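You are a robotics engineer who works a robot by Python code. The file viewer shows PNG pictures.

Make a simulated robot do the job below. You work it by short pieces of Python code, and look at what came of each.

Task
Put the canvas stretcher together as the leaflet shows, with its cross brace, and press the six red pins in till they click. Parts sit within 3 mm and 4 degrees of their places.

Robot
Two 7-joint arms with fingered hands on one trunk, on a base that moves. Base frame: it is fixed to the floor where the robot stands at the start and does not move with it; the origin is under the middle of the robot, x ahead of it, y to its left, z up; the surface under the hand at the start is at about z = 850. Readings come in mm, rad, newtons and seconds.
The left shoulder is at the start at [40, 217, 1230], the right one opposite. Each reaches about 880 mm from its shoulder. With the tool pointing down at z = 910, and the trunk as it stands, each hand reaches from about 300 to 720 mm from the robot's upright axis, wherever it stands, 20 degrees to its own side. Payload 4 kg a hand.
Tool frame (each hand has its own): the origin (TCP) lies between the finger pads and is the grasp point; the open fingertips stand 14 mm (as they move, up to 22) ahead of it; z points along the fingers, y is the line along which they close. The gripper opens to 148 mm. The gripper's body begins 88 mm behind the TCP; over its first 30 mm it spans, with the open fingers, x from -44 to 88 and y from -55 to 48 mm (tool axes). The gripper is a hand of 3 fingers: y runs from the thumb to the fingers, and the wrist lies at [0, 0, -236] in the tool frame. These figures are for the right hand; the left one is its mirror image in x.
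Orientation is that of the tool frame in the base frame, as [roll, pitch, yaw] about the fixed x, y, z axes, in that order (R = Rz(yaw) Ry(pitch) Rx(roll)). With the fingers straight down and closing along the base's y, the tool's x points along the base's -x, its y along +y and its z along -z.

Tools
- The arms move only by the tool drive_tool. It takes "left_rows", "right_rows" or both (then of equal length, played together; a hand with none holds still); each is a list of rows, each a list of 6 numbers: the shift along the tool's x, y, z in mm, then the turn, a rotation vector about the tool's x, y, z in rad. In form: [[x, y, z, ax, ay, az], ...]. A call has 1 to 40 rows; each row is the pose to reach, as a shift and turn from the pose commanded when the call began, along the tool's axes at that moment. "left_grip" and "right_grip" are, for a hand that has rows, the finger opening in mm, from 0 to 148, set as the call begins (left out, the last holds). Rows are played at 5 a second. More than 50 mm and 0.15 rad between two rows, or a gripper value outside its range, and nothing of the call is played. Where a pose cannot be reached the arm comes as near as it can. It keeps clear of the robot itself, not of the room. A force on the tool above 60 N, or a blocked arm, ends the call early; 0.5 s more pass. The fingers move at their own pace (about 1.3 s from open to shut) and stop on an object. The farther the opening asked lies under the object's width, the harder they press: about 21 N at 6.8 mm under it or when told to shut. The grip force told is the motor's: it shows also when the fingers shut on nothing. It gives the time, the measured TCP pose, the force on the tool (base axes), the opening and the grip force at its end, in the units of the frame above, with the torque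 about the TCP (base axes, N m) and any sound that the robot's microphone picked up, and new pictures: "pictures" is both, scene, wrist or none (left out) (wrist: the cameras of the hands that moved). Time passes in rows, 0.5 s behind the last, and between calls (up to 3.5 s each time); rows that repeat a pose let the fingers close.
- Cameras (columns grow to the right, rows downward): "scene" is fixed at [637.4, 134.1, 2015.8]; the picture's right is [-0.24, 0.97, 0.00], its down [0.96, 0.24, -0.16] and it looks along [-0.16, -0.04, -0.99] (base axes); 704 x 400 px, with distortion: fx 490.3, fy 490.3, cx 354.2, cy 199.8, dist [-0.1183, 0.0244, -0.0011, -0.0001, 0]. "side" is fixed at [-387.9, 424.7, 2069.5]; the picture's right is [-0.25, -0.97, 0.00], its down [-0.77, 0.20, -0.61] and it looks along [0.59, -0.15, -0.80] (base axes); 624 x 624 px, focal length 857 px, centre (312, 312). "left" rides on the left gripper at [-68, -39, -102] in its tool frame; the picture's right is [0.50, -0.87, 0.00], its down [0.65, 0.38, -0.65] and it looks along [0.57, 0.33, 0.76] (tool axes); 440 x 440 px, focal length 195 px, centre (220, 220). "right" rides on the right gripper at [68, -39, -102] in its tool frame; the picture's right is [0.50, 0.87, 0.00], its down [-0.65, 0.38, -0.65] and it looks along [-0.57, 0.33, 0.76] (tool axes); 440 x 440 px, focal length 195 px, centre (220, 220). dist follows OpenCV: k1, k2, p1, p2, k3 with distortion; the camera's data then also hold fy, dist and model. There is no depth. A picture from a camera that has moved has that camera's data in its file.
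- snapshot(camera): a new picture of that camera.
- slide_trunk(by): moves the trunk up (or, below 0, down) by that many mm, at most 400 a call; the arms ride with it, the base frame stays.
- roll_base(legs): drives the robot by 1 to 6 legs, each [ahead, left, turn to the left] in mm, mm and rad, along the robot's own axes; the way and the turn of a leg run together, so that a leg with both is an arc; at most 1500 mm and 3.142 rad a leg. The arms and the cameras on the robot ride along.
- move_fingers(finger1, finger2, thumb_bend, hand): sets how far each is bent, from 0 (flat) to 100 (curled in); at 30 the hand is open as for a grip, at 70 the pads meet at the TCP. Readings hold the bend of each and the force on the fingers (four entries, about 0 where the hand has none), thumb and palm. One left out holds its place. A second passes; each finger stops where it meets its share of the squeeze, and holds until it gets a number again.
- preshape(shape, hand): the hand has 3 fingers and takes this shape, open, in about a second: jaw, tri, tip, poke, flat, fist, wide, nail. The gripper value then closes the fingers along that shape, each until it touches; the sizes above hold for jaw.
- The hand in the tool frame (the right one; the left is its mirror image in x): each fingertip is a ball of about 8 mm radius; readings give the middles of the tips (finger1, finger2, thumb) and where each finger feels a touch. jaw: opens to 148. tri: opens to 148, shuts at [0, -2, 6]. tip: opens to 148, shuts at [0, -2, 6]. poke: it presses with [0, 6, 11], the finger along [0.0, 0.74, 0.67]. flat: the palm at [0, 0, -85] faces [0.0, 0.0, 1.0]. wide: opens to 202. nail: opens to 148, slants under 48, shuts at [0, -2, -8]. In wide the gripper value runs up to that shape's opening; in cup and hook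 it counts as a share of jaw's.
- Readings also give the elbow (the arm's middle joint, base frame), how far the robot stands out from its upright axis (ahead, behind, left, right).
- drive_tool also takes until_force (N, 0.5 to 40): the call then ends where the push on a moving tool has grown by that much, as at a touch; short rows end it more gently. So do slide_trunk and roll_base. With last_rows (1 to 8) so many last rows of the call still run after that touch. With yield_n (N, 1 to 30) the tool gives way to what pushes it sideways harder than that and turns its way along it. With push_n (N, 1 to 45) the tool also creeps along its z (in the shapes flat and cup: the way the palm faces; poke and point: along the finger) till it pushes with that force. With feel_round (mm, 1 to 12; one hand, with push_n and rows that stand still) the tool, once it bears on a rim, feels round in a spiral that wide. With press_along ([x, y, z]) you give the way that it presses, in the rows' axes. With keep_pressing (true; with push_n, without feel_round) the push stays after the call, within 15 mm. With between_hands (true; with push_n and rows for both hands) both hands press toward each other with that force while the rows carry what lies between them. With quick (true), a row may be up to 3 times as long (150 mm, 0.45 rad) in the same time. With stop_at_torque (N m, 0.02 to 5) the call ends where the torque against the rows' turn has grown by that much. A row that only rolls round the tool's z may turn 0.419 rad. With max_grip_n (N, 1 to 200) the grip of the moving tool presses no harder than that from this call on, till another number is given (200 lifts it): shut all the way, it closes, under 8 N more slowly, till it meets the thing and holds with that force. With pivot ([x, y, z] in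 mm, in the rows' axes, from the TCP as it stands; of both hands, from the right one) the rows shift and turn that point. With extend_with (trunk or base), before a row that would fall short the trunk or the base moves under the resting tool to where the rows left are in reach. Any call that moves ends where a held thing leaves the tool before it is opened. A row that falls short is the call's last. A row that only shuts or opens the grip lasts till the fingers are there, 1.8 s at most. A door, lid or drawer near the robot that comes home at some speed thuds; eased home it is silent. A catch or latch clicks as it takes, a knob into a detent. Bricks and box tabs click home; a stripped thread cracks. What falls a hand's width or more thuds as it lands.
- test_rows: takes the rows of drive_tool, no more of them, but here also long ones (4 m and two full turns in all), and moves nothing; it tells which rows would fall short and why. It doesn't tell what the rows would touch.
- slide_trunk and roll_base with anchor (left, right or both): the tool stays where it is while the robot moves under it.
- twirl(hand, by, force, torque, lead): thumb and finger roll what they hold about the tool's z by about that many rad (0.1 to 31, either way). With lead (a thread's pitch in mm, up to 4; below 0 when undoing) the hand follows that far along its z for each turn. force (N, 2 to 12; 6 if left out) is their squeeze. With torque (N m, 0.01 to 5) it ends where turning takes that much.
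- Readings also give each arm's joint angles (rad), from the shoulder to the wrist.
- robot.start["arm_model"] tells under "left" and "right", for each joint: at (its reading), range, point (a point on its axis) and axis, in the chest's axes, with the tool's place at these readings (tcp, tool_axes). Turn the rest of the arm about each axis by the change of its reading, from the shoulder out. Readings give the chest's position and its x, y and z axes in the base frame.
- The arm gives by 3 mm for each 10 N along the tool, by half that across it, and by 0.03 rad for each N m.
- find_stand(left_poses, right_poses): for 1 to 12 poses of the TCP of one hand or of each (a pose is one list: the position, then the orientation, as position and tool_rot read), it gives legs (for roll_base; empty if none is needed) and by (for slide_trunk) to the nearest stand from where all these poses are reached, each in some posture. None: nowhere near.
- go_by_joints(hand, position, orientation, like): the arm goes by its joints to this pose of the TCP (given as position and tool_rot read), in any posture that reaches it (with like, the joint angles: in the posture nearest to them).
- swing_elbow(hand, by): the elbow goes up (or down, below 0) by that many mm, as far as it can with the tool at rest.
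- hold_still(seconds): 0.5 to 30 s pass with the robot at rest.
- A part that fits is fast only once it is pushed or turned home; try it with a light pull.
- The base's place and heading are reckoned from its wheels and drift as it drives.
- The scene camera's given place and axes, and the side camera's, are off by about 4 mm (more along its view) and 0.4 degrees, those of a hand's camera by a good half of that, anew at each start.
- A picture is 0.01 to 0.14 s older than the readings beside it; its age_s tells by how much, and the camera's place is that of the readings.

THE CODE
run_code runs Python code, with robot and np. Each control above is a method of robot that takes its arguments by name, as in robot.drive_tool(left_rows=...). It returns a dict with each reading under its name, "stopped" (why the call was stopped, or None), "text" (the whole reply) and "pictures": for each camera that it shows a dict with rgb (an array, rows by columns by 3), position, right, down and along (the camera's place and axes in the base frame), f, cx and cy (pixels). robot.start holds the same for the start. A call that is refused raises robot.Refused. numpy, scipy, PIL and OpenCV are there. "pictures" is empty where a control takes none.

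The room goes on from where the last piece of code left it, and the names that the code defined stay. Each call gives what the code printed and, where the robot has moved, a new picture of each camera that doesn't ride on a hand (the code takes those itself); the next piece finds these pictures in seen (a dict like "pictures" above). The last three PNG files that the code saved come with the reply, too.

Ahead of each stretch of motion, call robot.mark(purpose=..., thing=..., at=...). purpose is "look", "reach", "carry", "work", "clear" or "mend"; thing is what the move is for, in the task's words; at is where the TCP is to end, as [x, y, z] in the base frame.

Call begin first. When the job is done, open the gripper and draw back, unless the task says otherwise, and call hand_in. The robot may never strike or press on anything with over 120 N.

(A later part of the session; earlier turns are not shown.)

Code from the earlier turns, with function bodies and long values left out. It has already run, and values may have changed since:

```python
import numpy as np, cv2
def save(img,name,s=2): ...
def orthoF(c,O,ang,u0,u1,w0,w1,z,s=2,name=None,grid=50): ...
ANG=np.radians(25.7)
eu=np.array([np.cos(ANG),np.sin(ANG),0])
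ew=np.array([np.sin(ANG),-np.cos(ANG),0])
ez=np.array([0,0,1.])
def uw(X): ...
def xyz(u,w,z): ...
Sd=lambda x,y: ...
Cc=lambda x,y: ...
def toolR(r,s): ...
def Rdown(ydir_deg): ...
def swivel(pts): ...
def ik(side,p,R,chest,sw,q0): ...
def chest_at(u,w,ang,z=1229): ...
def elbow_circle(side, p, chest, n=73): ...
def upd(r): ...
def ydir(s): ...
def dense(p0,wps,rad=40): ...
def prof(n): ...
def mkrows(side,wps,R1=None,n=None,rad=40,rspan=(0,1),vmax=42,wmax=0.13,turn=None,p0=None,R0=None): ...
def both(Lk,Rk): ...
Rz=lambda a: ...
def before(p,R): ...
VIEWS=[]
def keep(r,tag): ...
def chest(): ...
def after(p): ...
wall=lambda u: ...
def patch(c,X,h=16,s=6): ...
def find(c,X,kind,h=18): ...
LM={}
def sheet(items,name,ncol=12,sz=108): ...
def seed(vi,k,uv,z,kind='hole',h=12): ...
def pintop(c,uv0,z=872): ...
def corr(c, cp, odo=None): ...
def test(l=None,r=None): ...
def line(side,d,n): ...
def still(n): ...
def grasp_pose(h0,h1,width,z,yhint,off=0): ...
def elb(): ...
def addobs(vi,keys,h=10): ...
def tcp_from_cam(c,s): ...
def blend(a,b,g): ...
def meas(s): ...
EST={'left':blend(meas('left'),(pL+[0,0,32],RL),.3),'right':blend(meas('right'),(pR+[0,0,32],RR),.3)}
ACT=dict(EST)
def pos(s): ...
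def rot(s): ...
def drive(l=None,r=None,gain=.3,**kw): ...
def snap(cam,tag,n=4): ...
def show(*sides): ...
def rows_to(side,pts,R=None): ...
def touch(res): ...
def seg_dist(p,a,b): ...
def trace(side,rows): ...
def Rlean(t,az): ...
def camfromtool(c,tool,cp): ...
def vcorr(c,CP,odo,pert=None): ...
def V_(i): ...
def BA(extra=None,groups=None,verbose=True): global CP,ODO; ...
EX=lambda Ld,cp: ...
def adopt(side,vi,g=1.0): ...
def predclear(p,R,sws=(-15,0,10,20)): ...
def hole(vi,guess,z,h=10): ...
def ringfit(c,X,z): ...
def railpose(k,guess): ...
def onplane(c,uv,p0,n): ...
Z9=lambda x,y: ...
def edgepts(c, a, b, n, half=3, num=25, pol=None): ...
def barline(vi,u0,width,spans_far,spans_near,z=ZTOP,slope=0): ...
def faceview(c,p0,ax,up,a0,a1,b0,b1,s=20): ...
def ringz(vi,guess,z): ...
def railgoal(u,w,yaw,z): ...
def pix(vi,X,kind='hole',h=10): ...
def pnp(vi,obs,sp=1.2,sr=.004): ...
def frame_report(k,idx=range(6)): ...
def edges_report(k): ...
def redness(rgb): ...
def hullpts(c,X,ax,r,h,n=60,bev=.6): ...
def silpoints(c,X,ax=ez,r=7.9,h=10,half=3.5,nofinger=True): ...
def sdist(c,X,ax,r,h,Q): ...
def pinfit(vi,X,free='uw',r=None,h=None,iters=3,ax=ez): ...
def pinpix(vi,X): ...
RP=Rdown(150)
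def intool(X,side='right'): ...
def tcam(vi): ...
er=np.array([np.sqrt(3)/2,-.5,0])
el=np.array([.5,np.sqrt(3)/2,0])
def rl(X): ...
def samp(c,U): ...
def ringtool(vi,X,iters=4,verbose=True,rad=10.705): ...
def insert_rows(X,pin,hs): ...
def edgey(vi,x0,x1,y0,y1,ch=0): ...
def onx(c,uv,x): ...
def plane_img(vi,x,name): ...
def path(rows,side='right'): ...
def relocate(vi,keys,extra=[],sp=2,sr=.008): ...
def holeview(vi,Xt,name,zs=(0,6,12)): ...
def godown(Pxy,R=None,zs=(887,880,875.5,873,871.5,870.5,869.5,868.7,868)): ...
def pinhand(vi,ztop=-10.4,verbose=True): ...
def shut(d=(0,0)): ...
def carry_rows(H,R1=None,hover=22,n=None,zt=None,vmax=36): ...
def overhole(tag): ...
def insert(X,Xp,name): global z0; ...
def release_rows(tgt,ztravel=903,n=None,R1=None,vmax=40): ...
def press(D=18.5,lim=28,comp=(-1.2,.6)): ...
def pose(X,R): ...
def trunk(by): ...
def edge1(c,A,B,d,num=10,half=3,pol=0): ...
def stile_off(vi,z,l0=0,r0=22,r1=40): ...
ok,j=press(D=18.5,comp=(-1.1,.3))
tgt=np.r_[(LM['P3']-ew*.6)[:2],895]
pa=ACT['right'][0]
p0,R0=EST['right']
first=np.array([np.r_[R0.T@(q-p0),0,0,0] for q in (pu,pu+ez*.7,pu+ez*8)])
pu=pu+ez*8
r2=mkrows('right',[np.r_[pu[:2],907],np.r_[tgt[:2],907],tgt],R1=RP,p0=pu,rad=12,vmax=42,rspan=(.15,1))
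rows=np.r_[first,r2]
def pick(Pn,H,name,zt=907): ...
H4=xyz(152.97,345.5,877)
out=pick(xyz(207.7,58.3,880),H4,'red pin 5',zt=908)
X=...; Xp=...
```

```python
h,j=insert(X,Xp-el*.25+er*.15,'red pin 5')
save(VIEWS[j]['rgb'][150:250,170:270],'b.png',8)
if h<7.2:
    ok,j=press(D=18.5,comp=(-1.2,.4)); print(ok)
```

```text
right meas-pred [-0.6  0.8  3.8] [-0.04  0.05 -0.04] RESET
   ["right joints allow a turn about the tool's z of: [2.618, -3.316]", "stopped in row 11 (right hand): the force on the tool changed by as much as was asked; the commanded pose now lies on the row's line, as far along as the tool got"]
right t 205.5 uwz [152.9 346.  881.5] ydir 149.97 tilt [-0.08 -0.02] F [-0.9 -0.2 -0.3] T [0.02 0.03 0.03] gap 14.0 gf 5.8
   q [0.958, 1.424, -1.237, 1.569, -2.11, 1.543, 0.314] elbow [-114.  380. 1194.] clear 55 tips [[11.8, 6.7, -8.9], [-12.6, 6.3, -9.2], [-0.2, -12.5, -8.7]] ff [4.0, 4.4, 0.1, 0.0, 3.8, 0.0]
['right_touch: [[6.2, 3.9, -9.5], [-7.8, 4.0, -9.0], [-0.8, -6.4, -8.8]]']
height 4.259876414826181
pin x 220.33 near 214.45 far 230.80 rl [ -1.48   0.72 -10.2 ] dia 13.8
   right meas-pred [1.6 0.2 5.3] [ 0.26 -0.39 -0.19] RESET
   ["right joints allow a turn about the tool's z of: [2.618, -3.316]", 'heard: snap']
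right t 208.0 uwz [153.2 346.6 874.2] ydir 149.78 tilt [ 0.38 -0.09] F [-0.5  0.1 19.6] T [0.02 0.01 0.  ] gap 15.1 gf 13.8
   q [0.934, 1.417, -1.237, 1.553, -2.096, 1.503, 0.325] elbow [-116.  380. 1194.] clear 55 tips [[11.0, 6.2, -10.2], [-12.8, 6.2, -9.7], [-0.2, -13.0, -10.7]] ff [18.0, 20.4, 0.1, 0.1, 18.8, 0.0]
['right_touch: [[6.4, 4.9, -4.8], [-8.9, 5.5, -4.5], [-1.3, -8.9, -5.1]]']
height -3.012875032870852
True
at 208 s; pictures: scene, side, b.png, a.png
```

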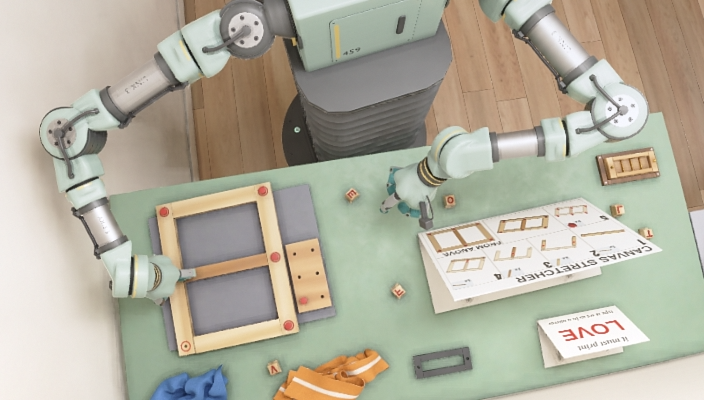

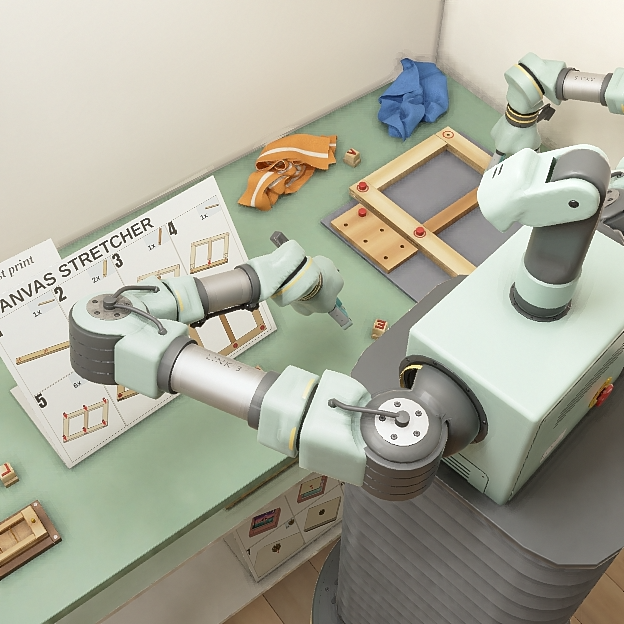

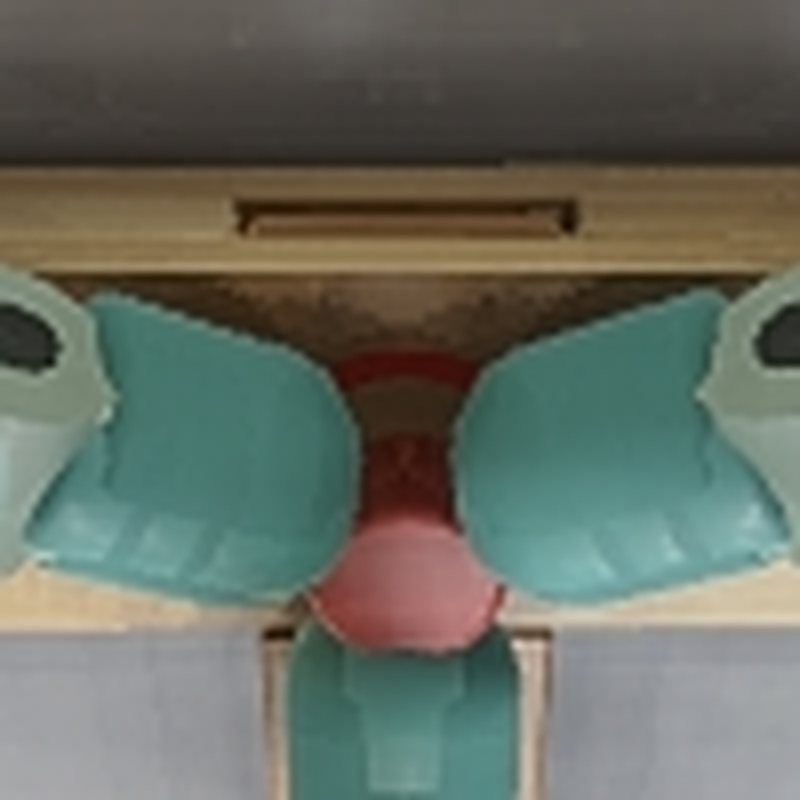

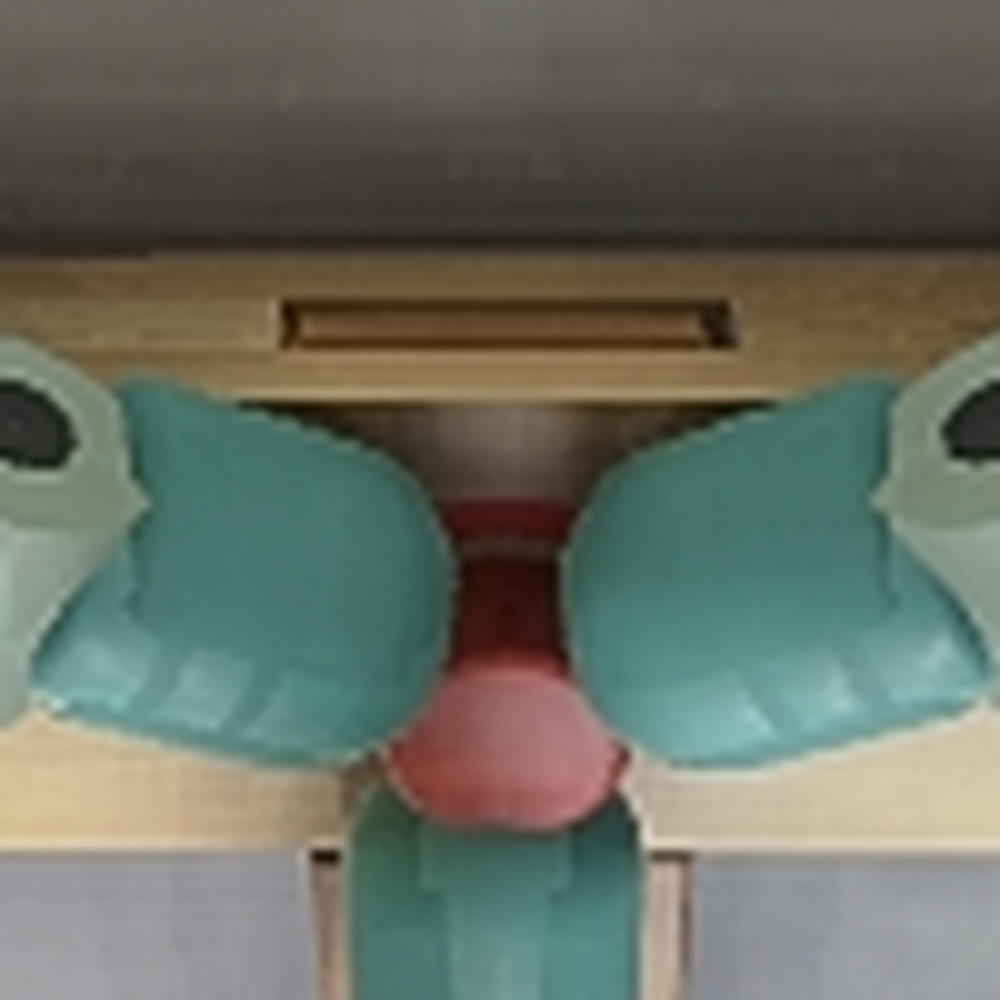

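```python
tgt=np.r_[(LM['P5']-ew*.4-eu*.5)[:2],895]
pa=ACT['right'][0]; p0,R0=EST['right']; pu=np.r_[p0[:2]*.6+pa[:2]*.4,pa[2]+0.5]
first=np.array([np.r_[R0.T@(q-p0),0,0,0] for q in (pu,pu+ez*.7,pu+ez*8)]); pu=pu+ez*8
r2=mkrows('right',[np.r_[pu[:2],906],np.r_[tgt[:2],906],tgt],R1=RP,p0=pu,rad=12,vmax=42,rspan=(.15,1)); r2[:,:3]+=R0.T@(pu-p0)
rows=np.r_[first,r2]; print(path(rows))
if test(r=rows):
    robot.mark(purpose='reach',thing='red pin 6',at=[float(x) for x in tgt[:2]]+[870.])
    res=drive(r=rows,right_grip=20); show('right')
    j=snap('right','over P5',6); print(j); save(VIEWS[j]['rgb'],'a.png',2.5)
    r=pinfit(j,LM['P5']); print(uw(r[0]).round(2),uw(LM['P5']).round(2),round(r[3],2),r[4]); r=pinfit(j,LM['P5'],'uwz'); print(uw(r[0]).round(2))
    k=snap('scene','after pin5',6); edges_report(k); frame_report(k,[5])
    orthoF(V_(k),[440,-27],ANG,260,360,270,400,877,s=7,name='b.png',grid=0)
```

```text
[[152.3 346.5 874.7]
 [152.3 346.5 875.4]
 [152.3 346.5 882.7]
 [152.3 346.5 894.9]
 [161.4 322.8 906. ]
 [176.1 284.3 906. ]
 [190.9 245.5 906. ]
 [205.8 206.8 906. ]
 [220.6 168.  906. ]
 [235.5 129.2 906. ]
 [250.1  90.8 906. ]
 [261.4  61.4 904.9]
 [262.8  57.9 895. ]]
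every row is in reach
   right meas-pred [ 1.2 -0.2  2.5] [ 0.1   0.26 -0.07] 
   ["right joints allow a turn about the tool's z of: [2.443, -4.014]"]
right t 211.4 uwz [263.1  57.8 895.8] ydir 149.98 tilt [-0.06 -0.06] F [ 0.4  0.2 -0.4] T [-0.03  0.02  0.01] gap 19.4 gf 0.0
   q [1.178, 0.806, -1.272, 1.602, -2.463, 1.929, 0.756] elbow [  56.  250. 1139.] clear 192 tips [[14.2, 7.8, -8.1], [-15.4, 8.5, -8.9], [0.2, -17.7, -7.9]] ff [0.0, 0.1, 0.0, 0.1, 0.0, 0.1]
121
[262.36  60.22 880.56] [263.26  58.29 880.56] 0.2 44
[262.35  59.97 880.16]
near [[-25.9, 12.09], [-23.88, nan]] rail ends [-26.07, nan]
far [[nan, 330.65], [293.64, 331.89]] rail ends [330.62, 331.43]
5 [311.89 346.35] 10.55 |
at 211 s; pictures: scene, side, a.png, b.png
```

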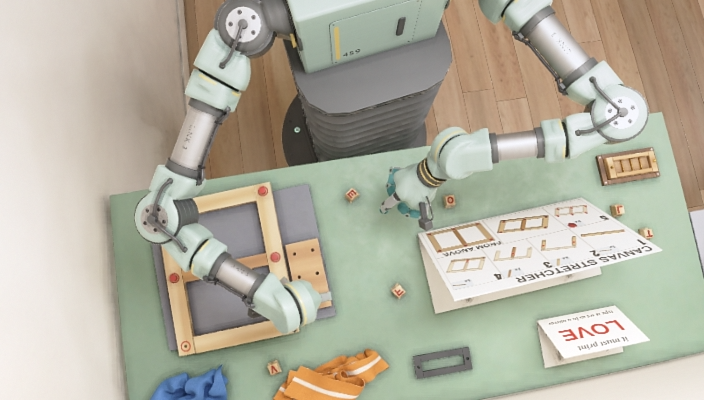

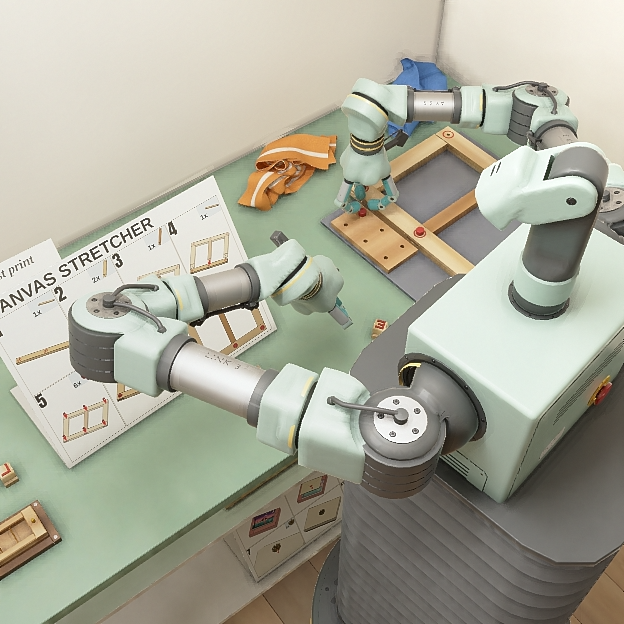

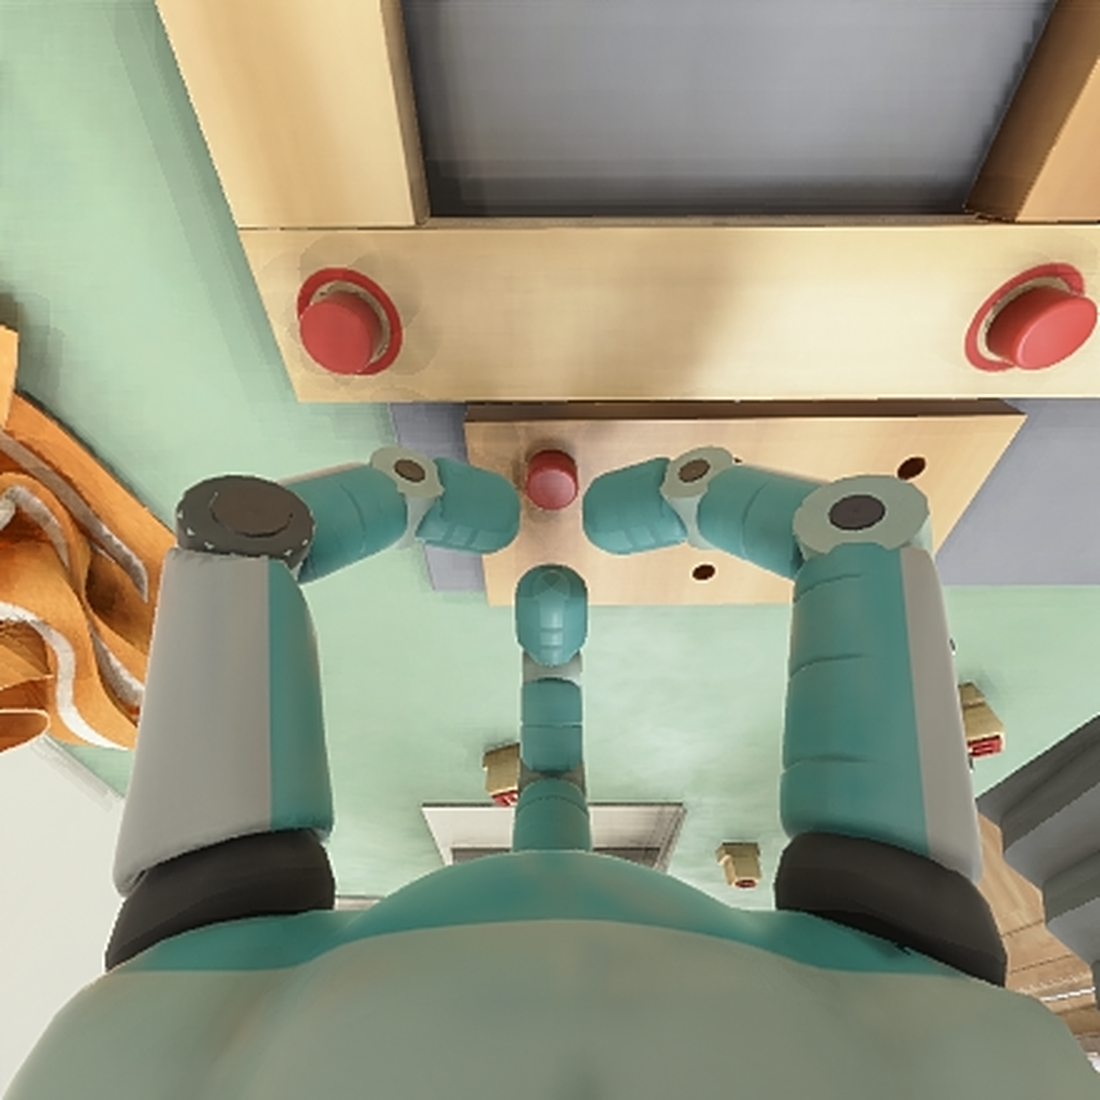

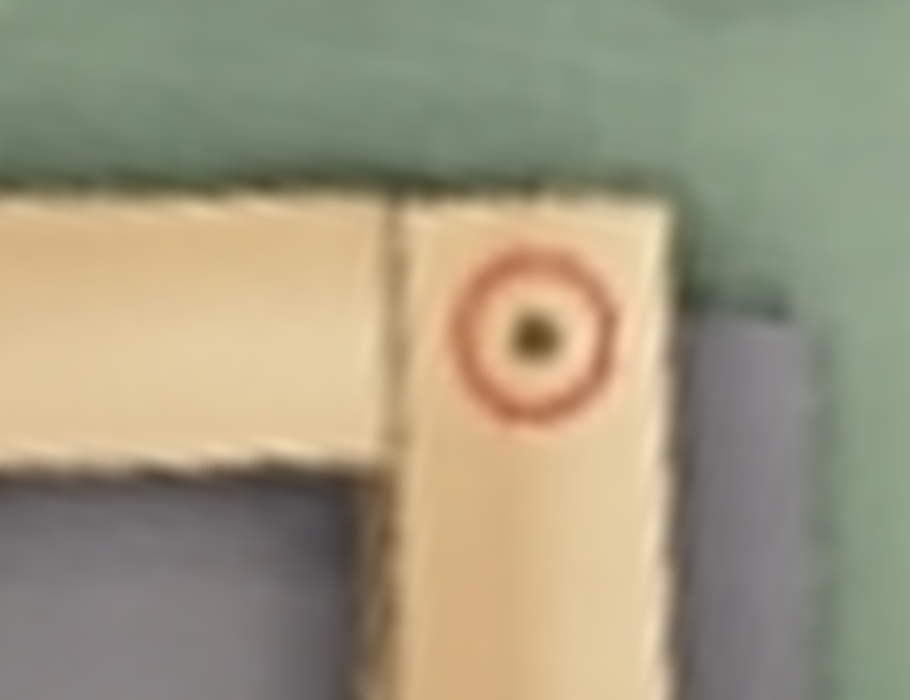

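```python
H5=xyz(311.9,346.3,877)
out=pick(xyz(262.4,59.5,880),H5,'red pin 6',zt=908)
if out: j,Xp,X=out; print(stile_off(j,X[2],-1,-35,-60))
```

```text
right meas-pred [0.5 0.4 2.2] [ 0.08  0.21 -0.1 ] 
   ["right joints allow a turn about the tool's z of: [2.443, -4.014]"]
right t 213.8 uwz [262.5  59.6 868.7] ydir 149.97 tilt [-0.04 -0.05] F [0.3 1.  2.2] T [ 0.01  0.04 -0.05] gap 19.4 gf 0.1
   q [1.124, 0.798, -1.269, 1.574, -2.473, 1.869, 0.766] elbow [  51.  246. 1125.] clear 195 tips [[14.2, 7.8, -8.1], [-15.4, 8.5, -8.9], [0.2, -17.7, -7.9]] ff [0.3, 0.1, 0.0, 0.1, 1.4, 0.1]
['right_touch: [[16.1, 7.7, 0.0], -, [0.8, -18.1, 0.1]]']
[ -0.01   0.08 -10.4 ] (np.float64(0.37358390051574847), 26)
CHECK
at 214 s; pictures: scene, side, c.png
```

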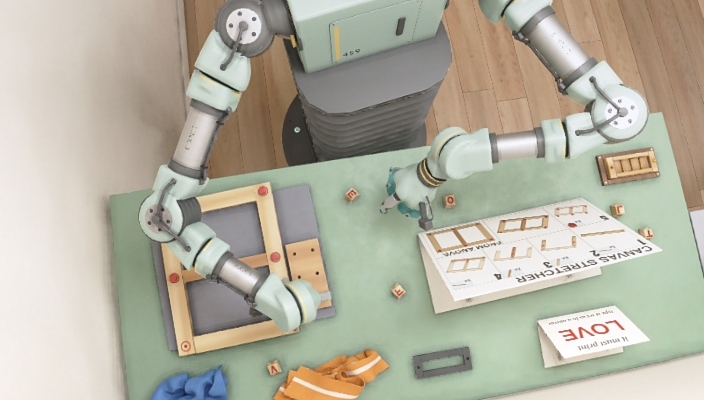

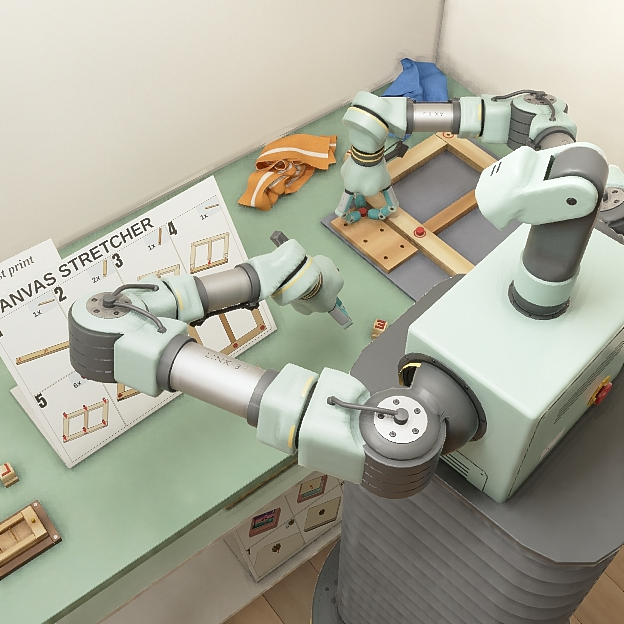

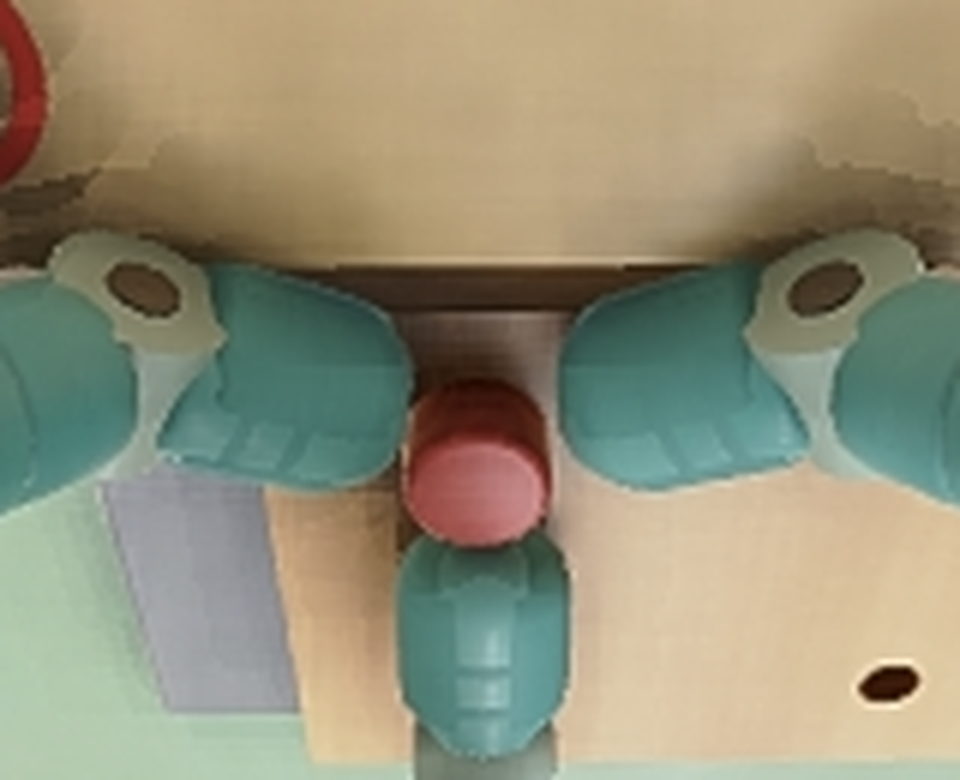

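```python
if shut(er*(-.3)):
    rows=carry_rows(H5,vmax=42,zt=908); P_=path(rows); print(P_)
    if test(r=rows):
        robot.mark(purpose='carry',thing='red pin 6',at=[float(x) for x in H5[:2]]+[885.])
        res=drive(r=rows); show('right'); touch(res)
        j,Xp,X=overhole('over H5'); save(VIEWS[j]['rgb'],'b.png',2.5); print(stile_off(j,X[2],-1,-35,-60))
```

```text
right meas-pred [ 0.2 -0.5  0.5] [ 0.05  0.23 -0.04] RESET
   ["right joints allow a turn about the tool's z of: [2.443, -4.014]"]
right t 215.1 uwz [262.8  58.8 869.1] ydir 149.93 tilt [-0.23 -0.2 ] F [-0.5 -0.9  2. ] T [ 0.   -0.01  0.01] gap 13.8 gf 6.4
   q [1.124, 0.796, -1.269, 1.573, -2.471, 1.868, 0.764] elbow [  51.  246. 1125.] clear 195 tips [[12.2, 5.1, -9.4], [-12.6, 6.9, -9.2], [0.0, -14.0, -8.9]] ff [4.8, 5.3, 0.1, 0.1, 4.1, 0.0]
['right_touch: [[6.6, 3.4, -8.0], [-7.8, 4.2, -8.8], [-0.5, -7.4, -8.7]]']
[[262.8  58.8 872.6]
 [262.8  58.8 878.6]
 [262.8  58.8 886.6]
 [262.8  58.8 898.2]
 [266.7  81.9 908. ]
 [273.2 120.1 908. ]
 [279.8 158.7 908. ]
 [286.4 197.3 908. ]
 [293.  235.9 908. ]
 [299.6 274.5 908. ]
 [306.2 312.7 908. ]
 [311.2 342.1 907.7]
 [311.9 346.3 899. ]]
every row is in reach
   right meas-pred [-0.1 -0.4 -3. ] [-0.17 -0.01 -0.12] 
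   ["right joints allow a turn about the tool's z of: [3.316, -2.793]"]
right t 218.5 uwz [311.9 346.2 898.1] ydir 149.97 tilt [-0.02  0.05] F [-0.3 -0.4 -0.4] T [-0.02 -0.02  0.01] gap 12.8 gf 6.2
   q [1.274, 0.929, -1.307, 0.723, -2.246, 1.744, -0.131] elbow [  34.  279. 1170.] clear 162 tips [[12.2, 5.1, -9.4], [-12.2, 7.3, -8.4], [0.0, -14.0, -8.9]] ff [3.8, 4.2, 0.0, 0.1, 4.0, 0.0]
['right_touch: [[7.7, 4.3, -9.3], [-7.3, 2.7, -8.2], [-0.9, -8.4, -9.3]]']
pin x 219.31 near 213.24 far 229.76 rl [ -0.54   0.08 -10.2 ] dia 13.81
ring rl [-1.   -0.24 21.27] rh 3.42 n 29 72 rms 0.08 uwz [312.09 345.19 876.82]
(array([-20.13,  17.82]), np.float64(-1.15), np.float64(37.95))
at 219 s; pictures: scene, side, a.png, b.png
```

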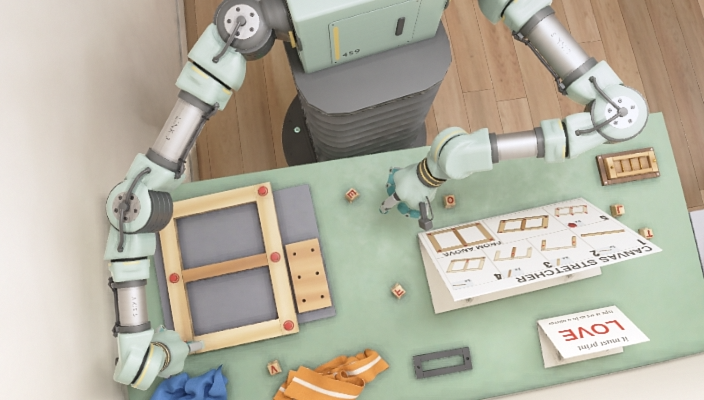

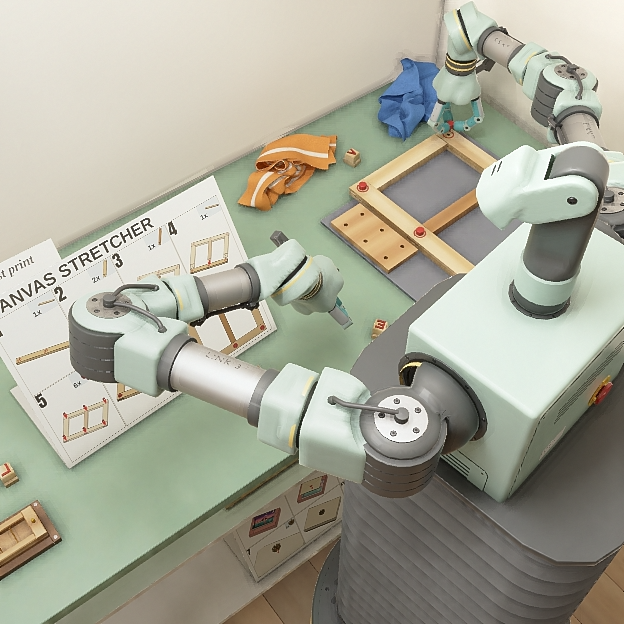

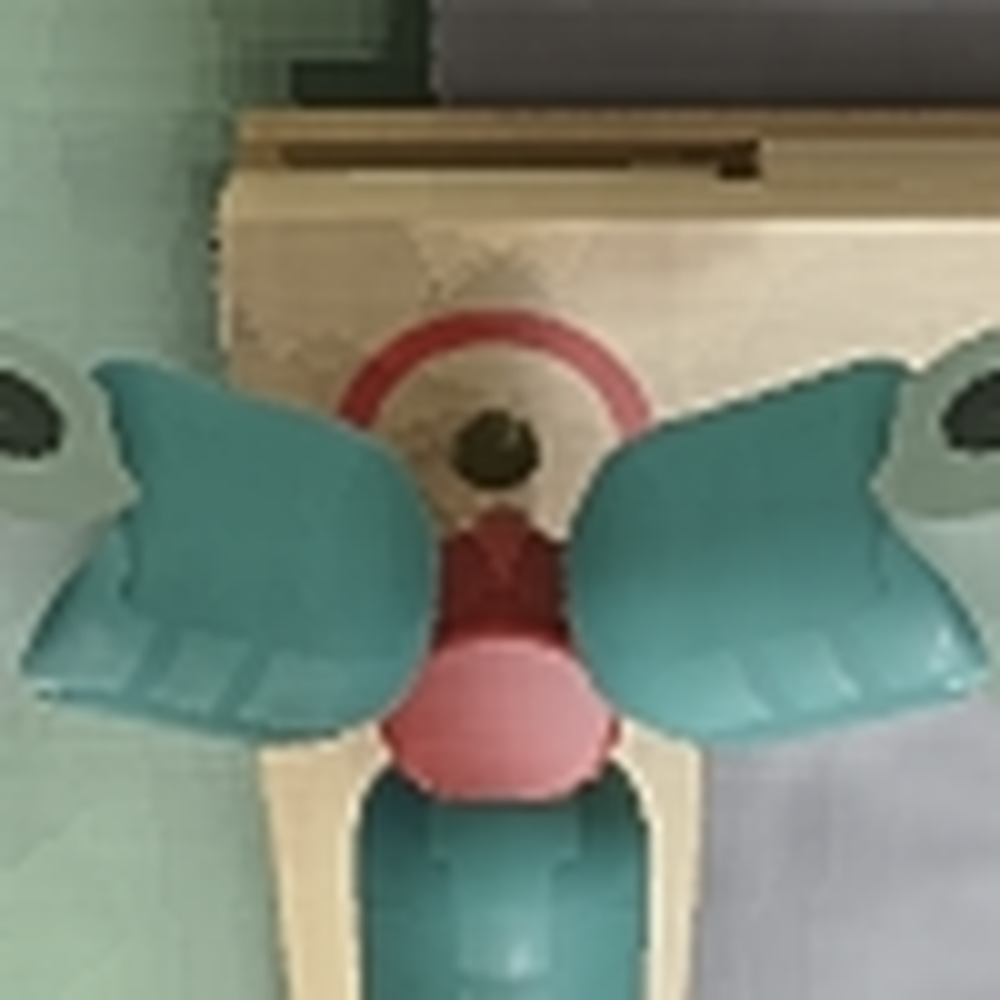

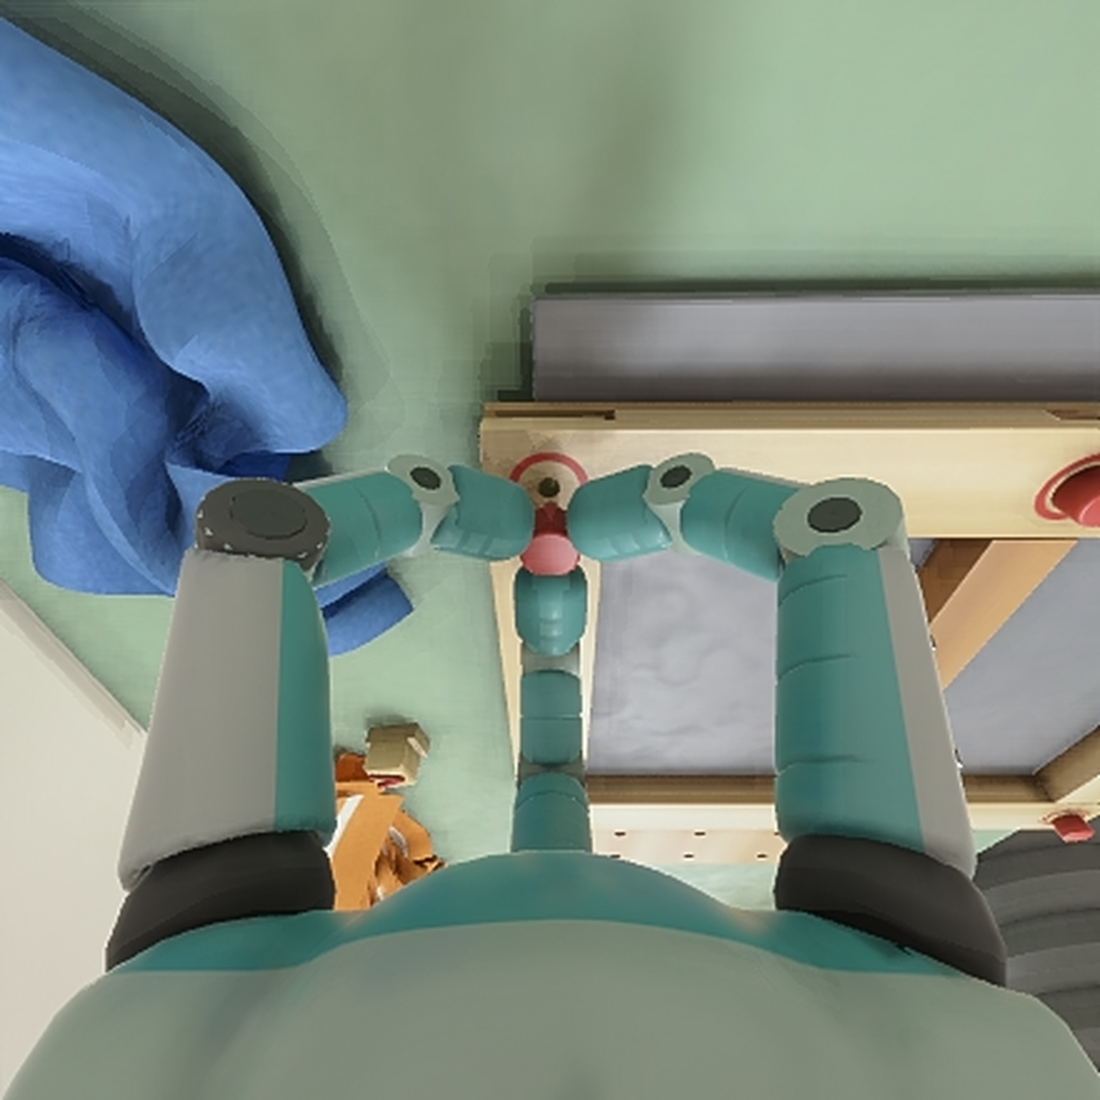

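```python
pin=np.array([Xp[0],Xp[1],0])+er*0.1; d0=X-pin; sh=er*(-1.8)+el*(-.8)
prog=[(17,0),(13.5,0),(11.5,0),(9.6,0),(8.6,.1),(8.3,.55),(8.1,1),(7.3,1),(6,1),(4.7,1),(3.5,1),(2.3,1),(1.2,1)]
rows=np.array([np.r_[(d0+sh*f)[:2],X[2]-h_,0,0,0] for h_,f in prog]); z0=pos('right')[2]-X[2]
robot.mark(purpose='work',thing='red pin 6',at=[float(x) for x in H5[:2]]+[875.])
res=drive(r=rows,until_force=4); show('right'); touch(res); print('height',ACT['right'][0][2]-z0)
j=snap('right','in H5',6); save(VIEWS[j]['rgb'][150:250,170:270],'a.png',10); pinhand(j); print(stile_off(j,5.6,-.5,-28,-50)); print(edgey(j,218,222,188,200,1))
```

```text
right meas-pred [0.7 0.2 4. ] [-0.12 -0.1  -0.07] RESET
   ["right joints allow a turn about the tool's z of: [3.316, -2.793]", "stopped in row 13 (right hand): the force on the tool changed by as much as was asked; the commanded pose now lies on the row's line, as far along as the tool got"]
right t 221.7 uwz [313.7 344.  882. ] ydir 149.90 tilt [0.01 0.2 ] F [-0.1  0.3  0.8] T [-0.02  0.01  0.  ] gap 12.9 gf 5.8
   q [1.25, 0.901, -1.299, 0.677, -2.234, 1.709, -0.134] elbow [  39.  272. 1167.] clear 169 tips [[12.2, 5.1, -9.4], [-12.3, 6.4, -9.5], [0.0, -14.0, -8.9]] ff [5.3, 4.7, 0.0, 0.0, 5.7, 0.1]
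['right_touch: [[7.7, 2.7, -7.5], [-7.3, 3.4, -8.9], [-0.8, -7.9, -8.7]]']
height 5.186654020114702
pin x 219.45 near 213.96 far 229.90 rl [ -0.88   0.17 -10.2 ] dia 13.37
(array([-17.79,  19.76]), np.float64(0.99), np.float64(37.55))
[(188, 84), (189, 68), (190, 45), (191, 18), (192, 18), (193, 21), (194, 38), (195, 43), (196, 42), (197, 40), (198, 40), (199, 39)]
at 222 s; pictures: scene, side, a.png
```

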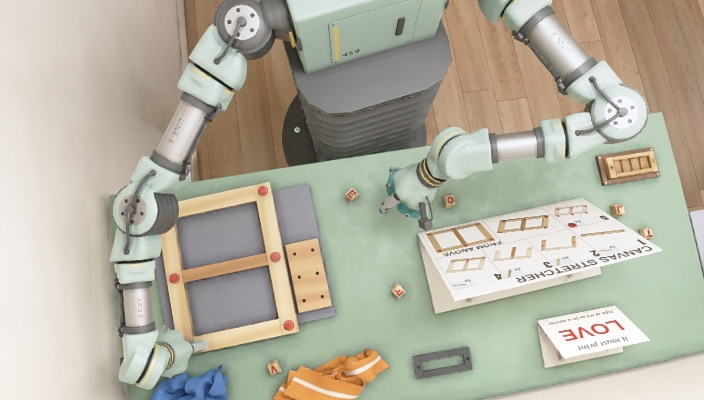

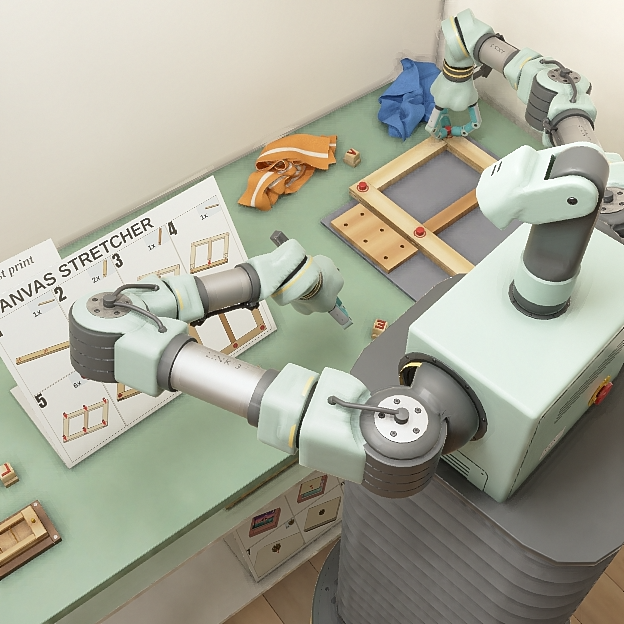

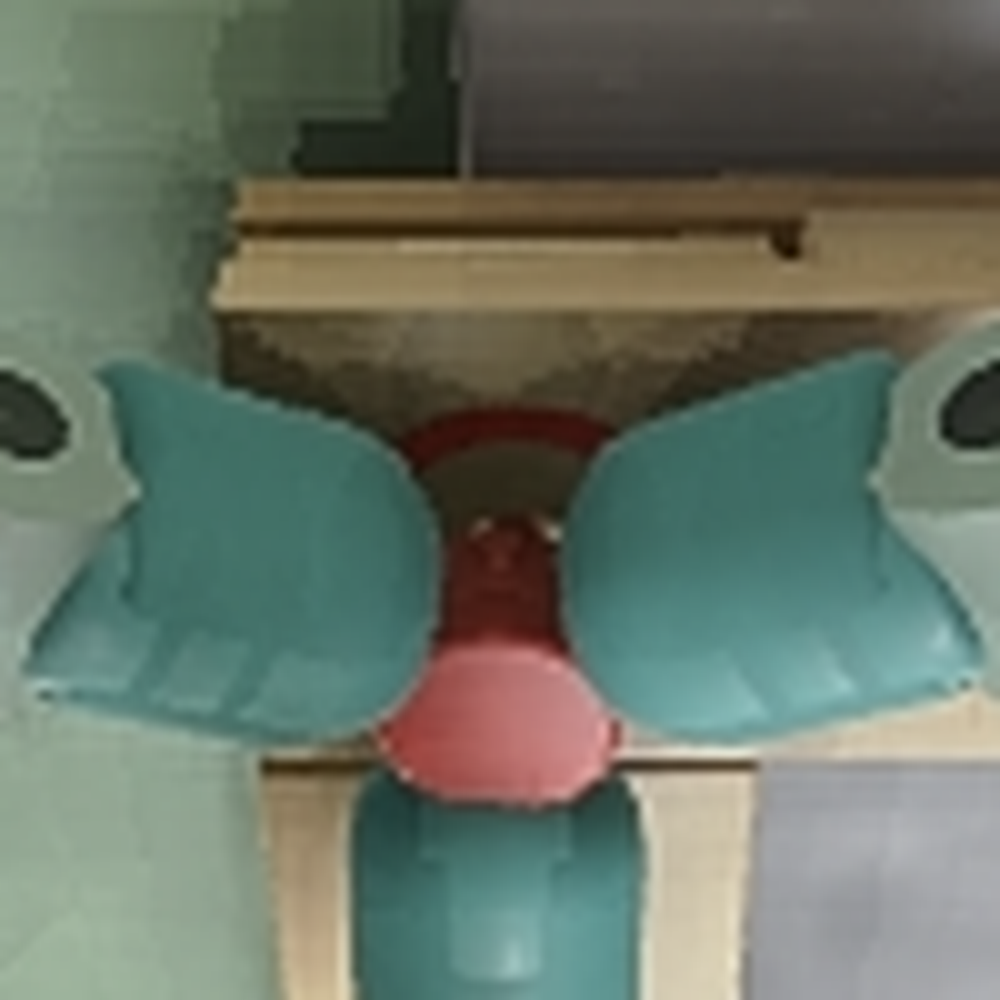

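```python
zs=np.array([0.2,1.2,3.3,6,8.5,11,13,15,16.5,17.7,18.8]); p0,R0=EST['right']; c_=R0.T@(-1.3*eu+.5*ew); c0=er*.9+el*.75
rows=np.array([np.r_[c_[:2]*np.clip((z-2)/12,0,1)+c0[:2]*min(1,(i+1)/2),z,0,0,0] for i,z in enumerate(zs)])
res=drive(r=rows,until_force=28,right_grip=0,max_grip_n=14); show('right'); touch(res); print('height',ACT['right'][0][2]-z0)
if res['stopped'] is None: EST['right']=(p0+R0@rows[-1,:3],R0)
j=snap('right','press',6); save(VIEWS[j]['rgb'][150:250,170:270],'a.png',10)
```

```text
right meas-pred [-0.3 -1.   4.3] [ 0.36 -0.47 -0.21] RESET
   ["right joints allow a turn about the tool's z of: [3.316, -2.793]"]
right t 224.4 uwz [311.4 344.8 873.2] ydir 149.69 tilt [0.59 0.08] F [ 0.7  1.9 19. ] T [ 0.01  0.04 -0.02] gap 15.4 gf 14.0
   q [1.227, 0.89, -1.285, 0.646, -2.217, 1.674, -0.141] elbow [  42.  272. 1158.] clear 169 tips [[12.2, 4.8, -11.2], [-10.6, 5.7, -9.8], [0.3, -13.4, -9.6]] ff [15.9, 20.2, 0.1, 0.0, 18.8, 0.1]
['right_touch: [[6.6, 3.7, -10.0], [-7.7, 4.4, -7.8], [0.5, -9.1, -8.8]]']
height -3.637152911449107
at 224 s; pictures: scene, side, a.png
```

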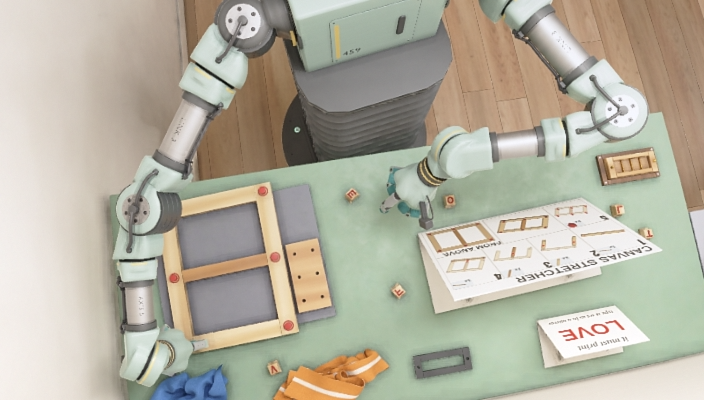

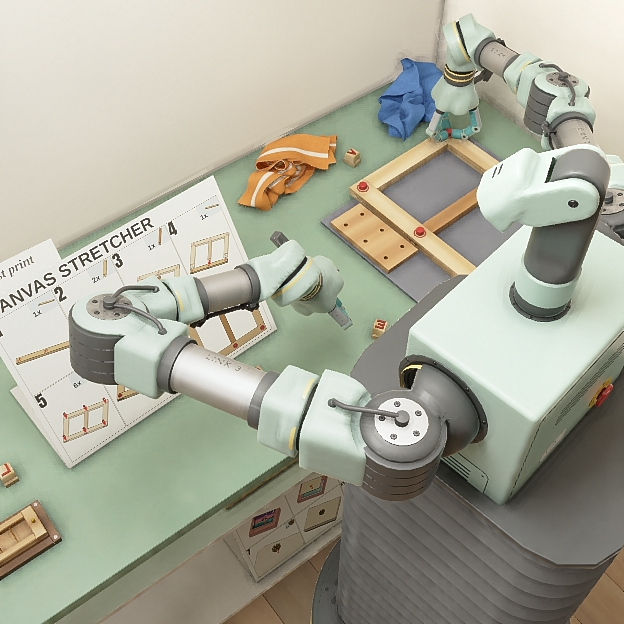

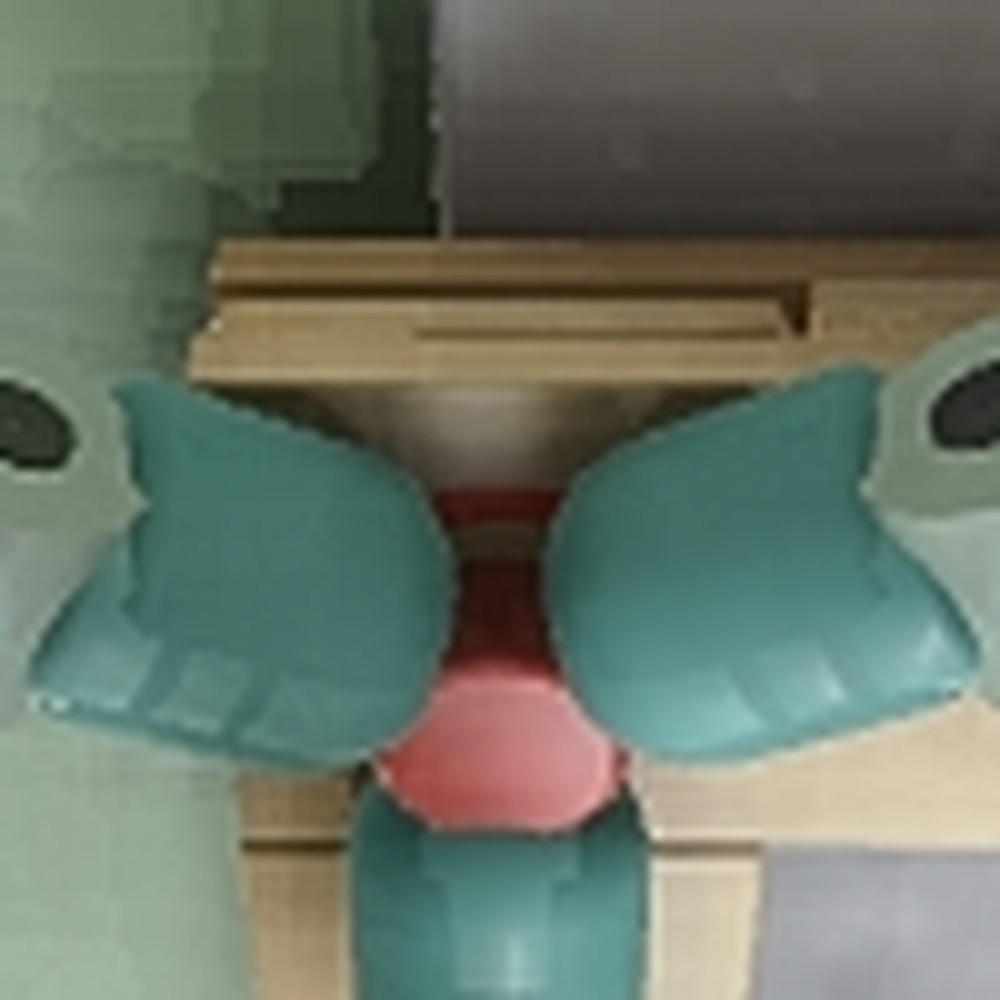

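```python
print([x for x in res['text'].split('\n') if 'heard' in x or 'sound' in x])
p0,R0=EST['right']; c0=er*.7+el*(-.2)
rows=np.array([np.r_[c0[:2]*min(1,(i+1)/2),z,0,0,0] for i,z in enumerate([1.2,2.5,3.8,5])])
res=drive(r=rows,until_force=14); show('right'); touch(res); print('height',ACT['right'][0][2]-z0)
if res['stopped'] is None: EST['right']=(p0+R0@rows[-1,:3],R0)
j=snap('right','press',6); save(VIEWS[j]['rgb'][150:250,170:270],'a.png',10)
```

```text
[]
   right meas-pred [ 0.  -1.   7.1] [ 0.48 -0.61 -0.21] RESET
   ["right joints allow a turn about the tool's z of: [3.316, -2.793]", 'heard: snap']
right t 225.4 uwz [311.8 345.3 872.8] ydir 149.69 tilt [0.77 0.03] F [-0.1  0.  25.1] T [ 0.07 -0.01  0.  ] gap 15.5 gf 13.8
   q [1.227, 0.885, -1.283, 0.628, -2.213, 1.669, -0.148] elbow [  43.  270. 1159.] clear 172 tips [[10.9, 4.6, -11.2], [-10.9, 5.7, -11.1], [-0.6, -12.9, -11.1]] ff [19.1, 23.8, 0.0, 0.0, 20.6, 0.0]
['right_touch: [[8.0, 4.8, -9.0], [-8.6, 4.7, -7.5], [-0.2, -8.9, -8.8]]']
height -3.976719208219947
at 225 s; pictures: scene, side, a.png
```

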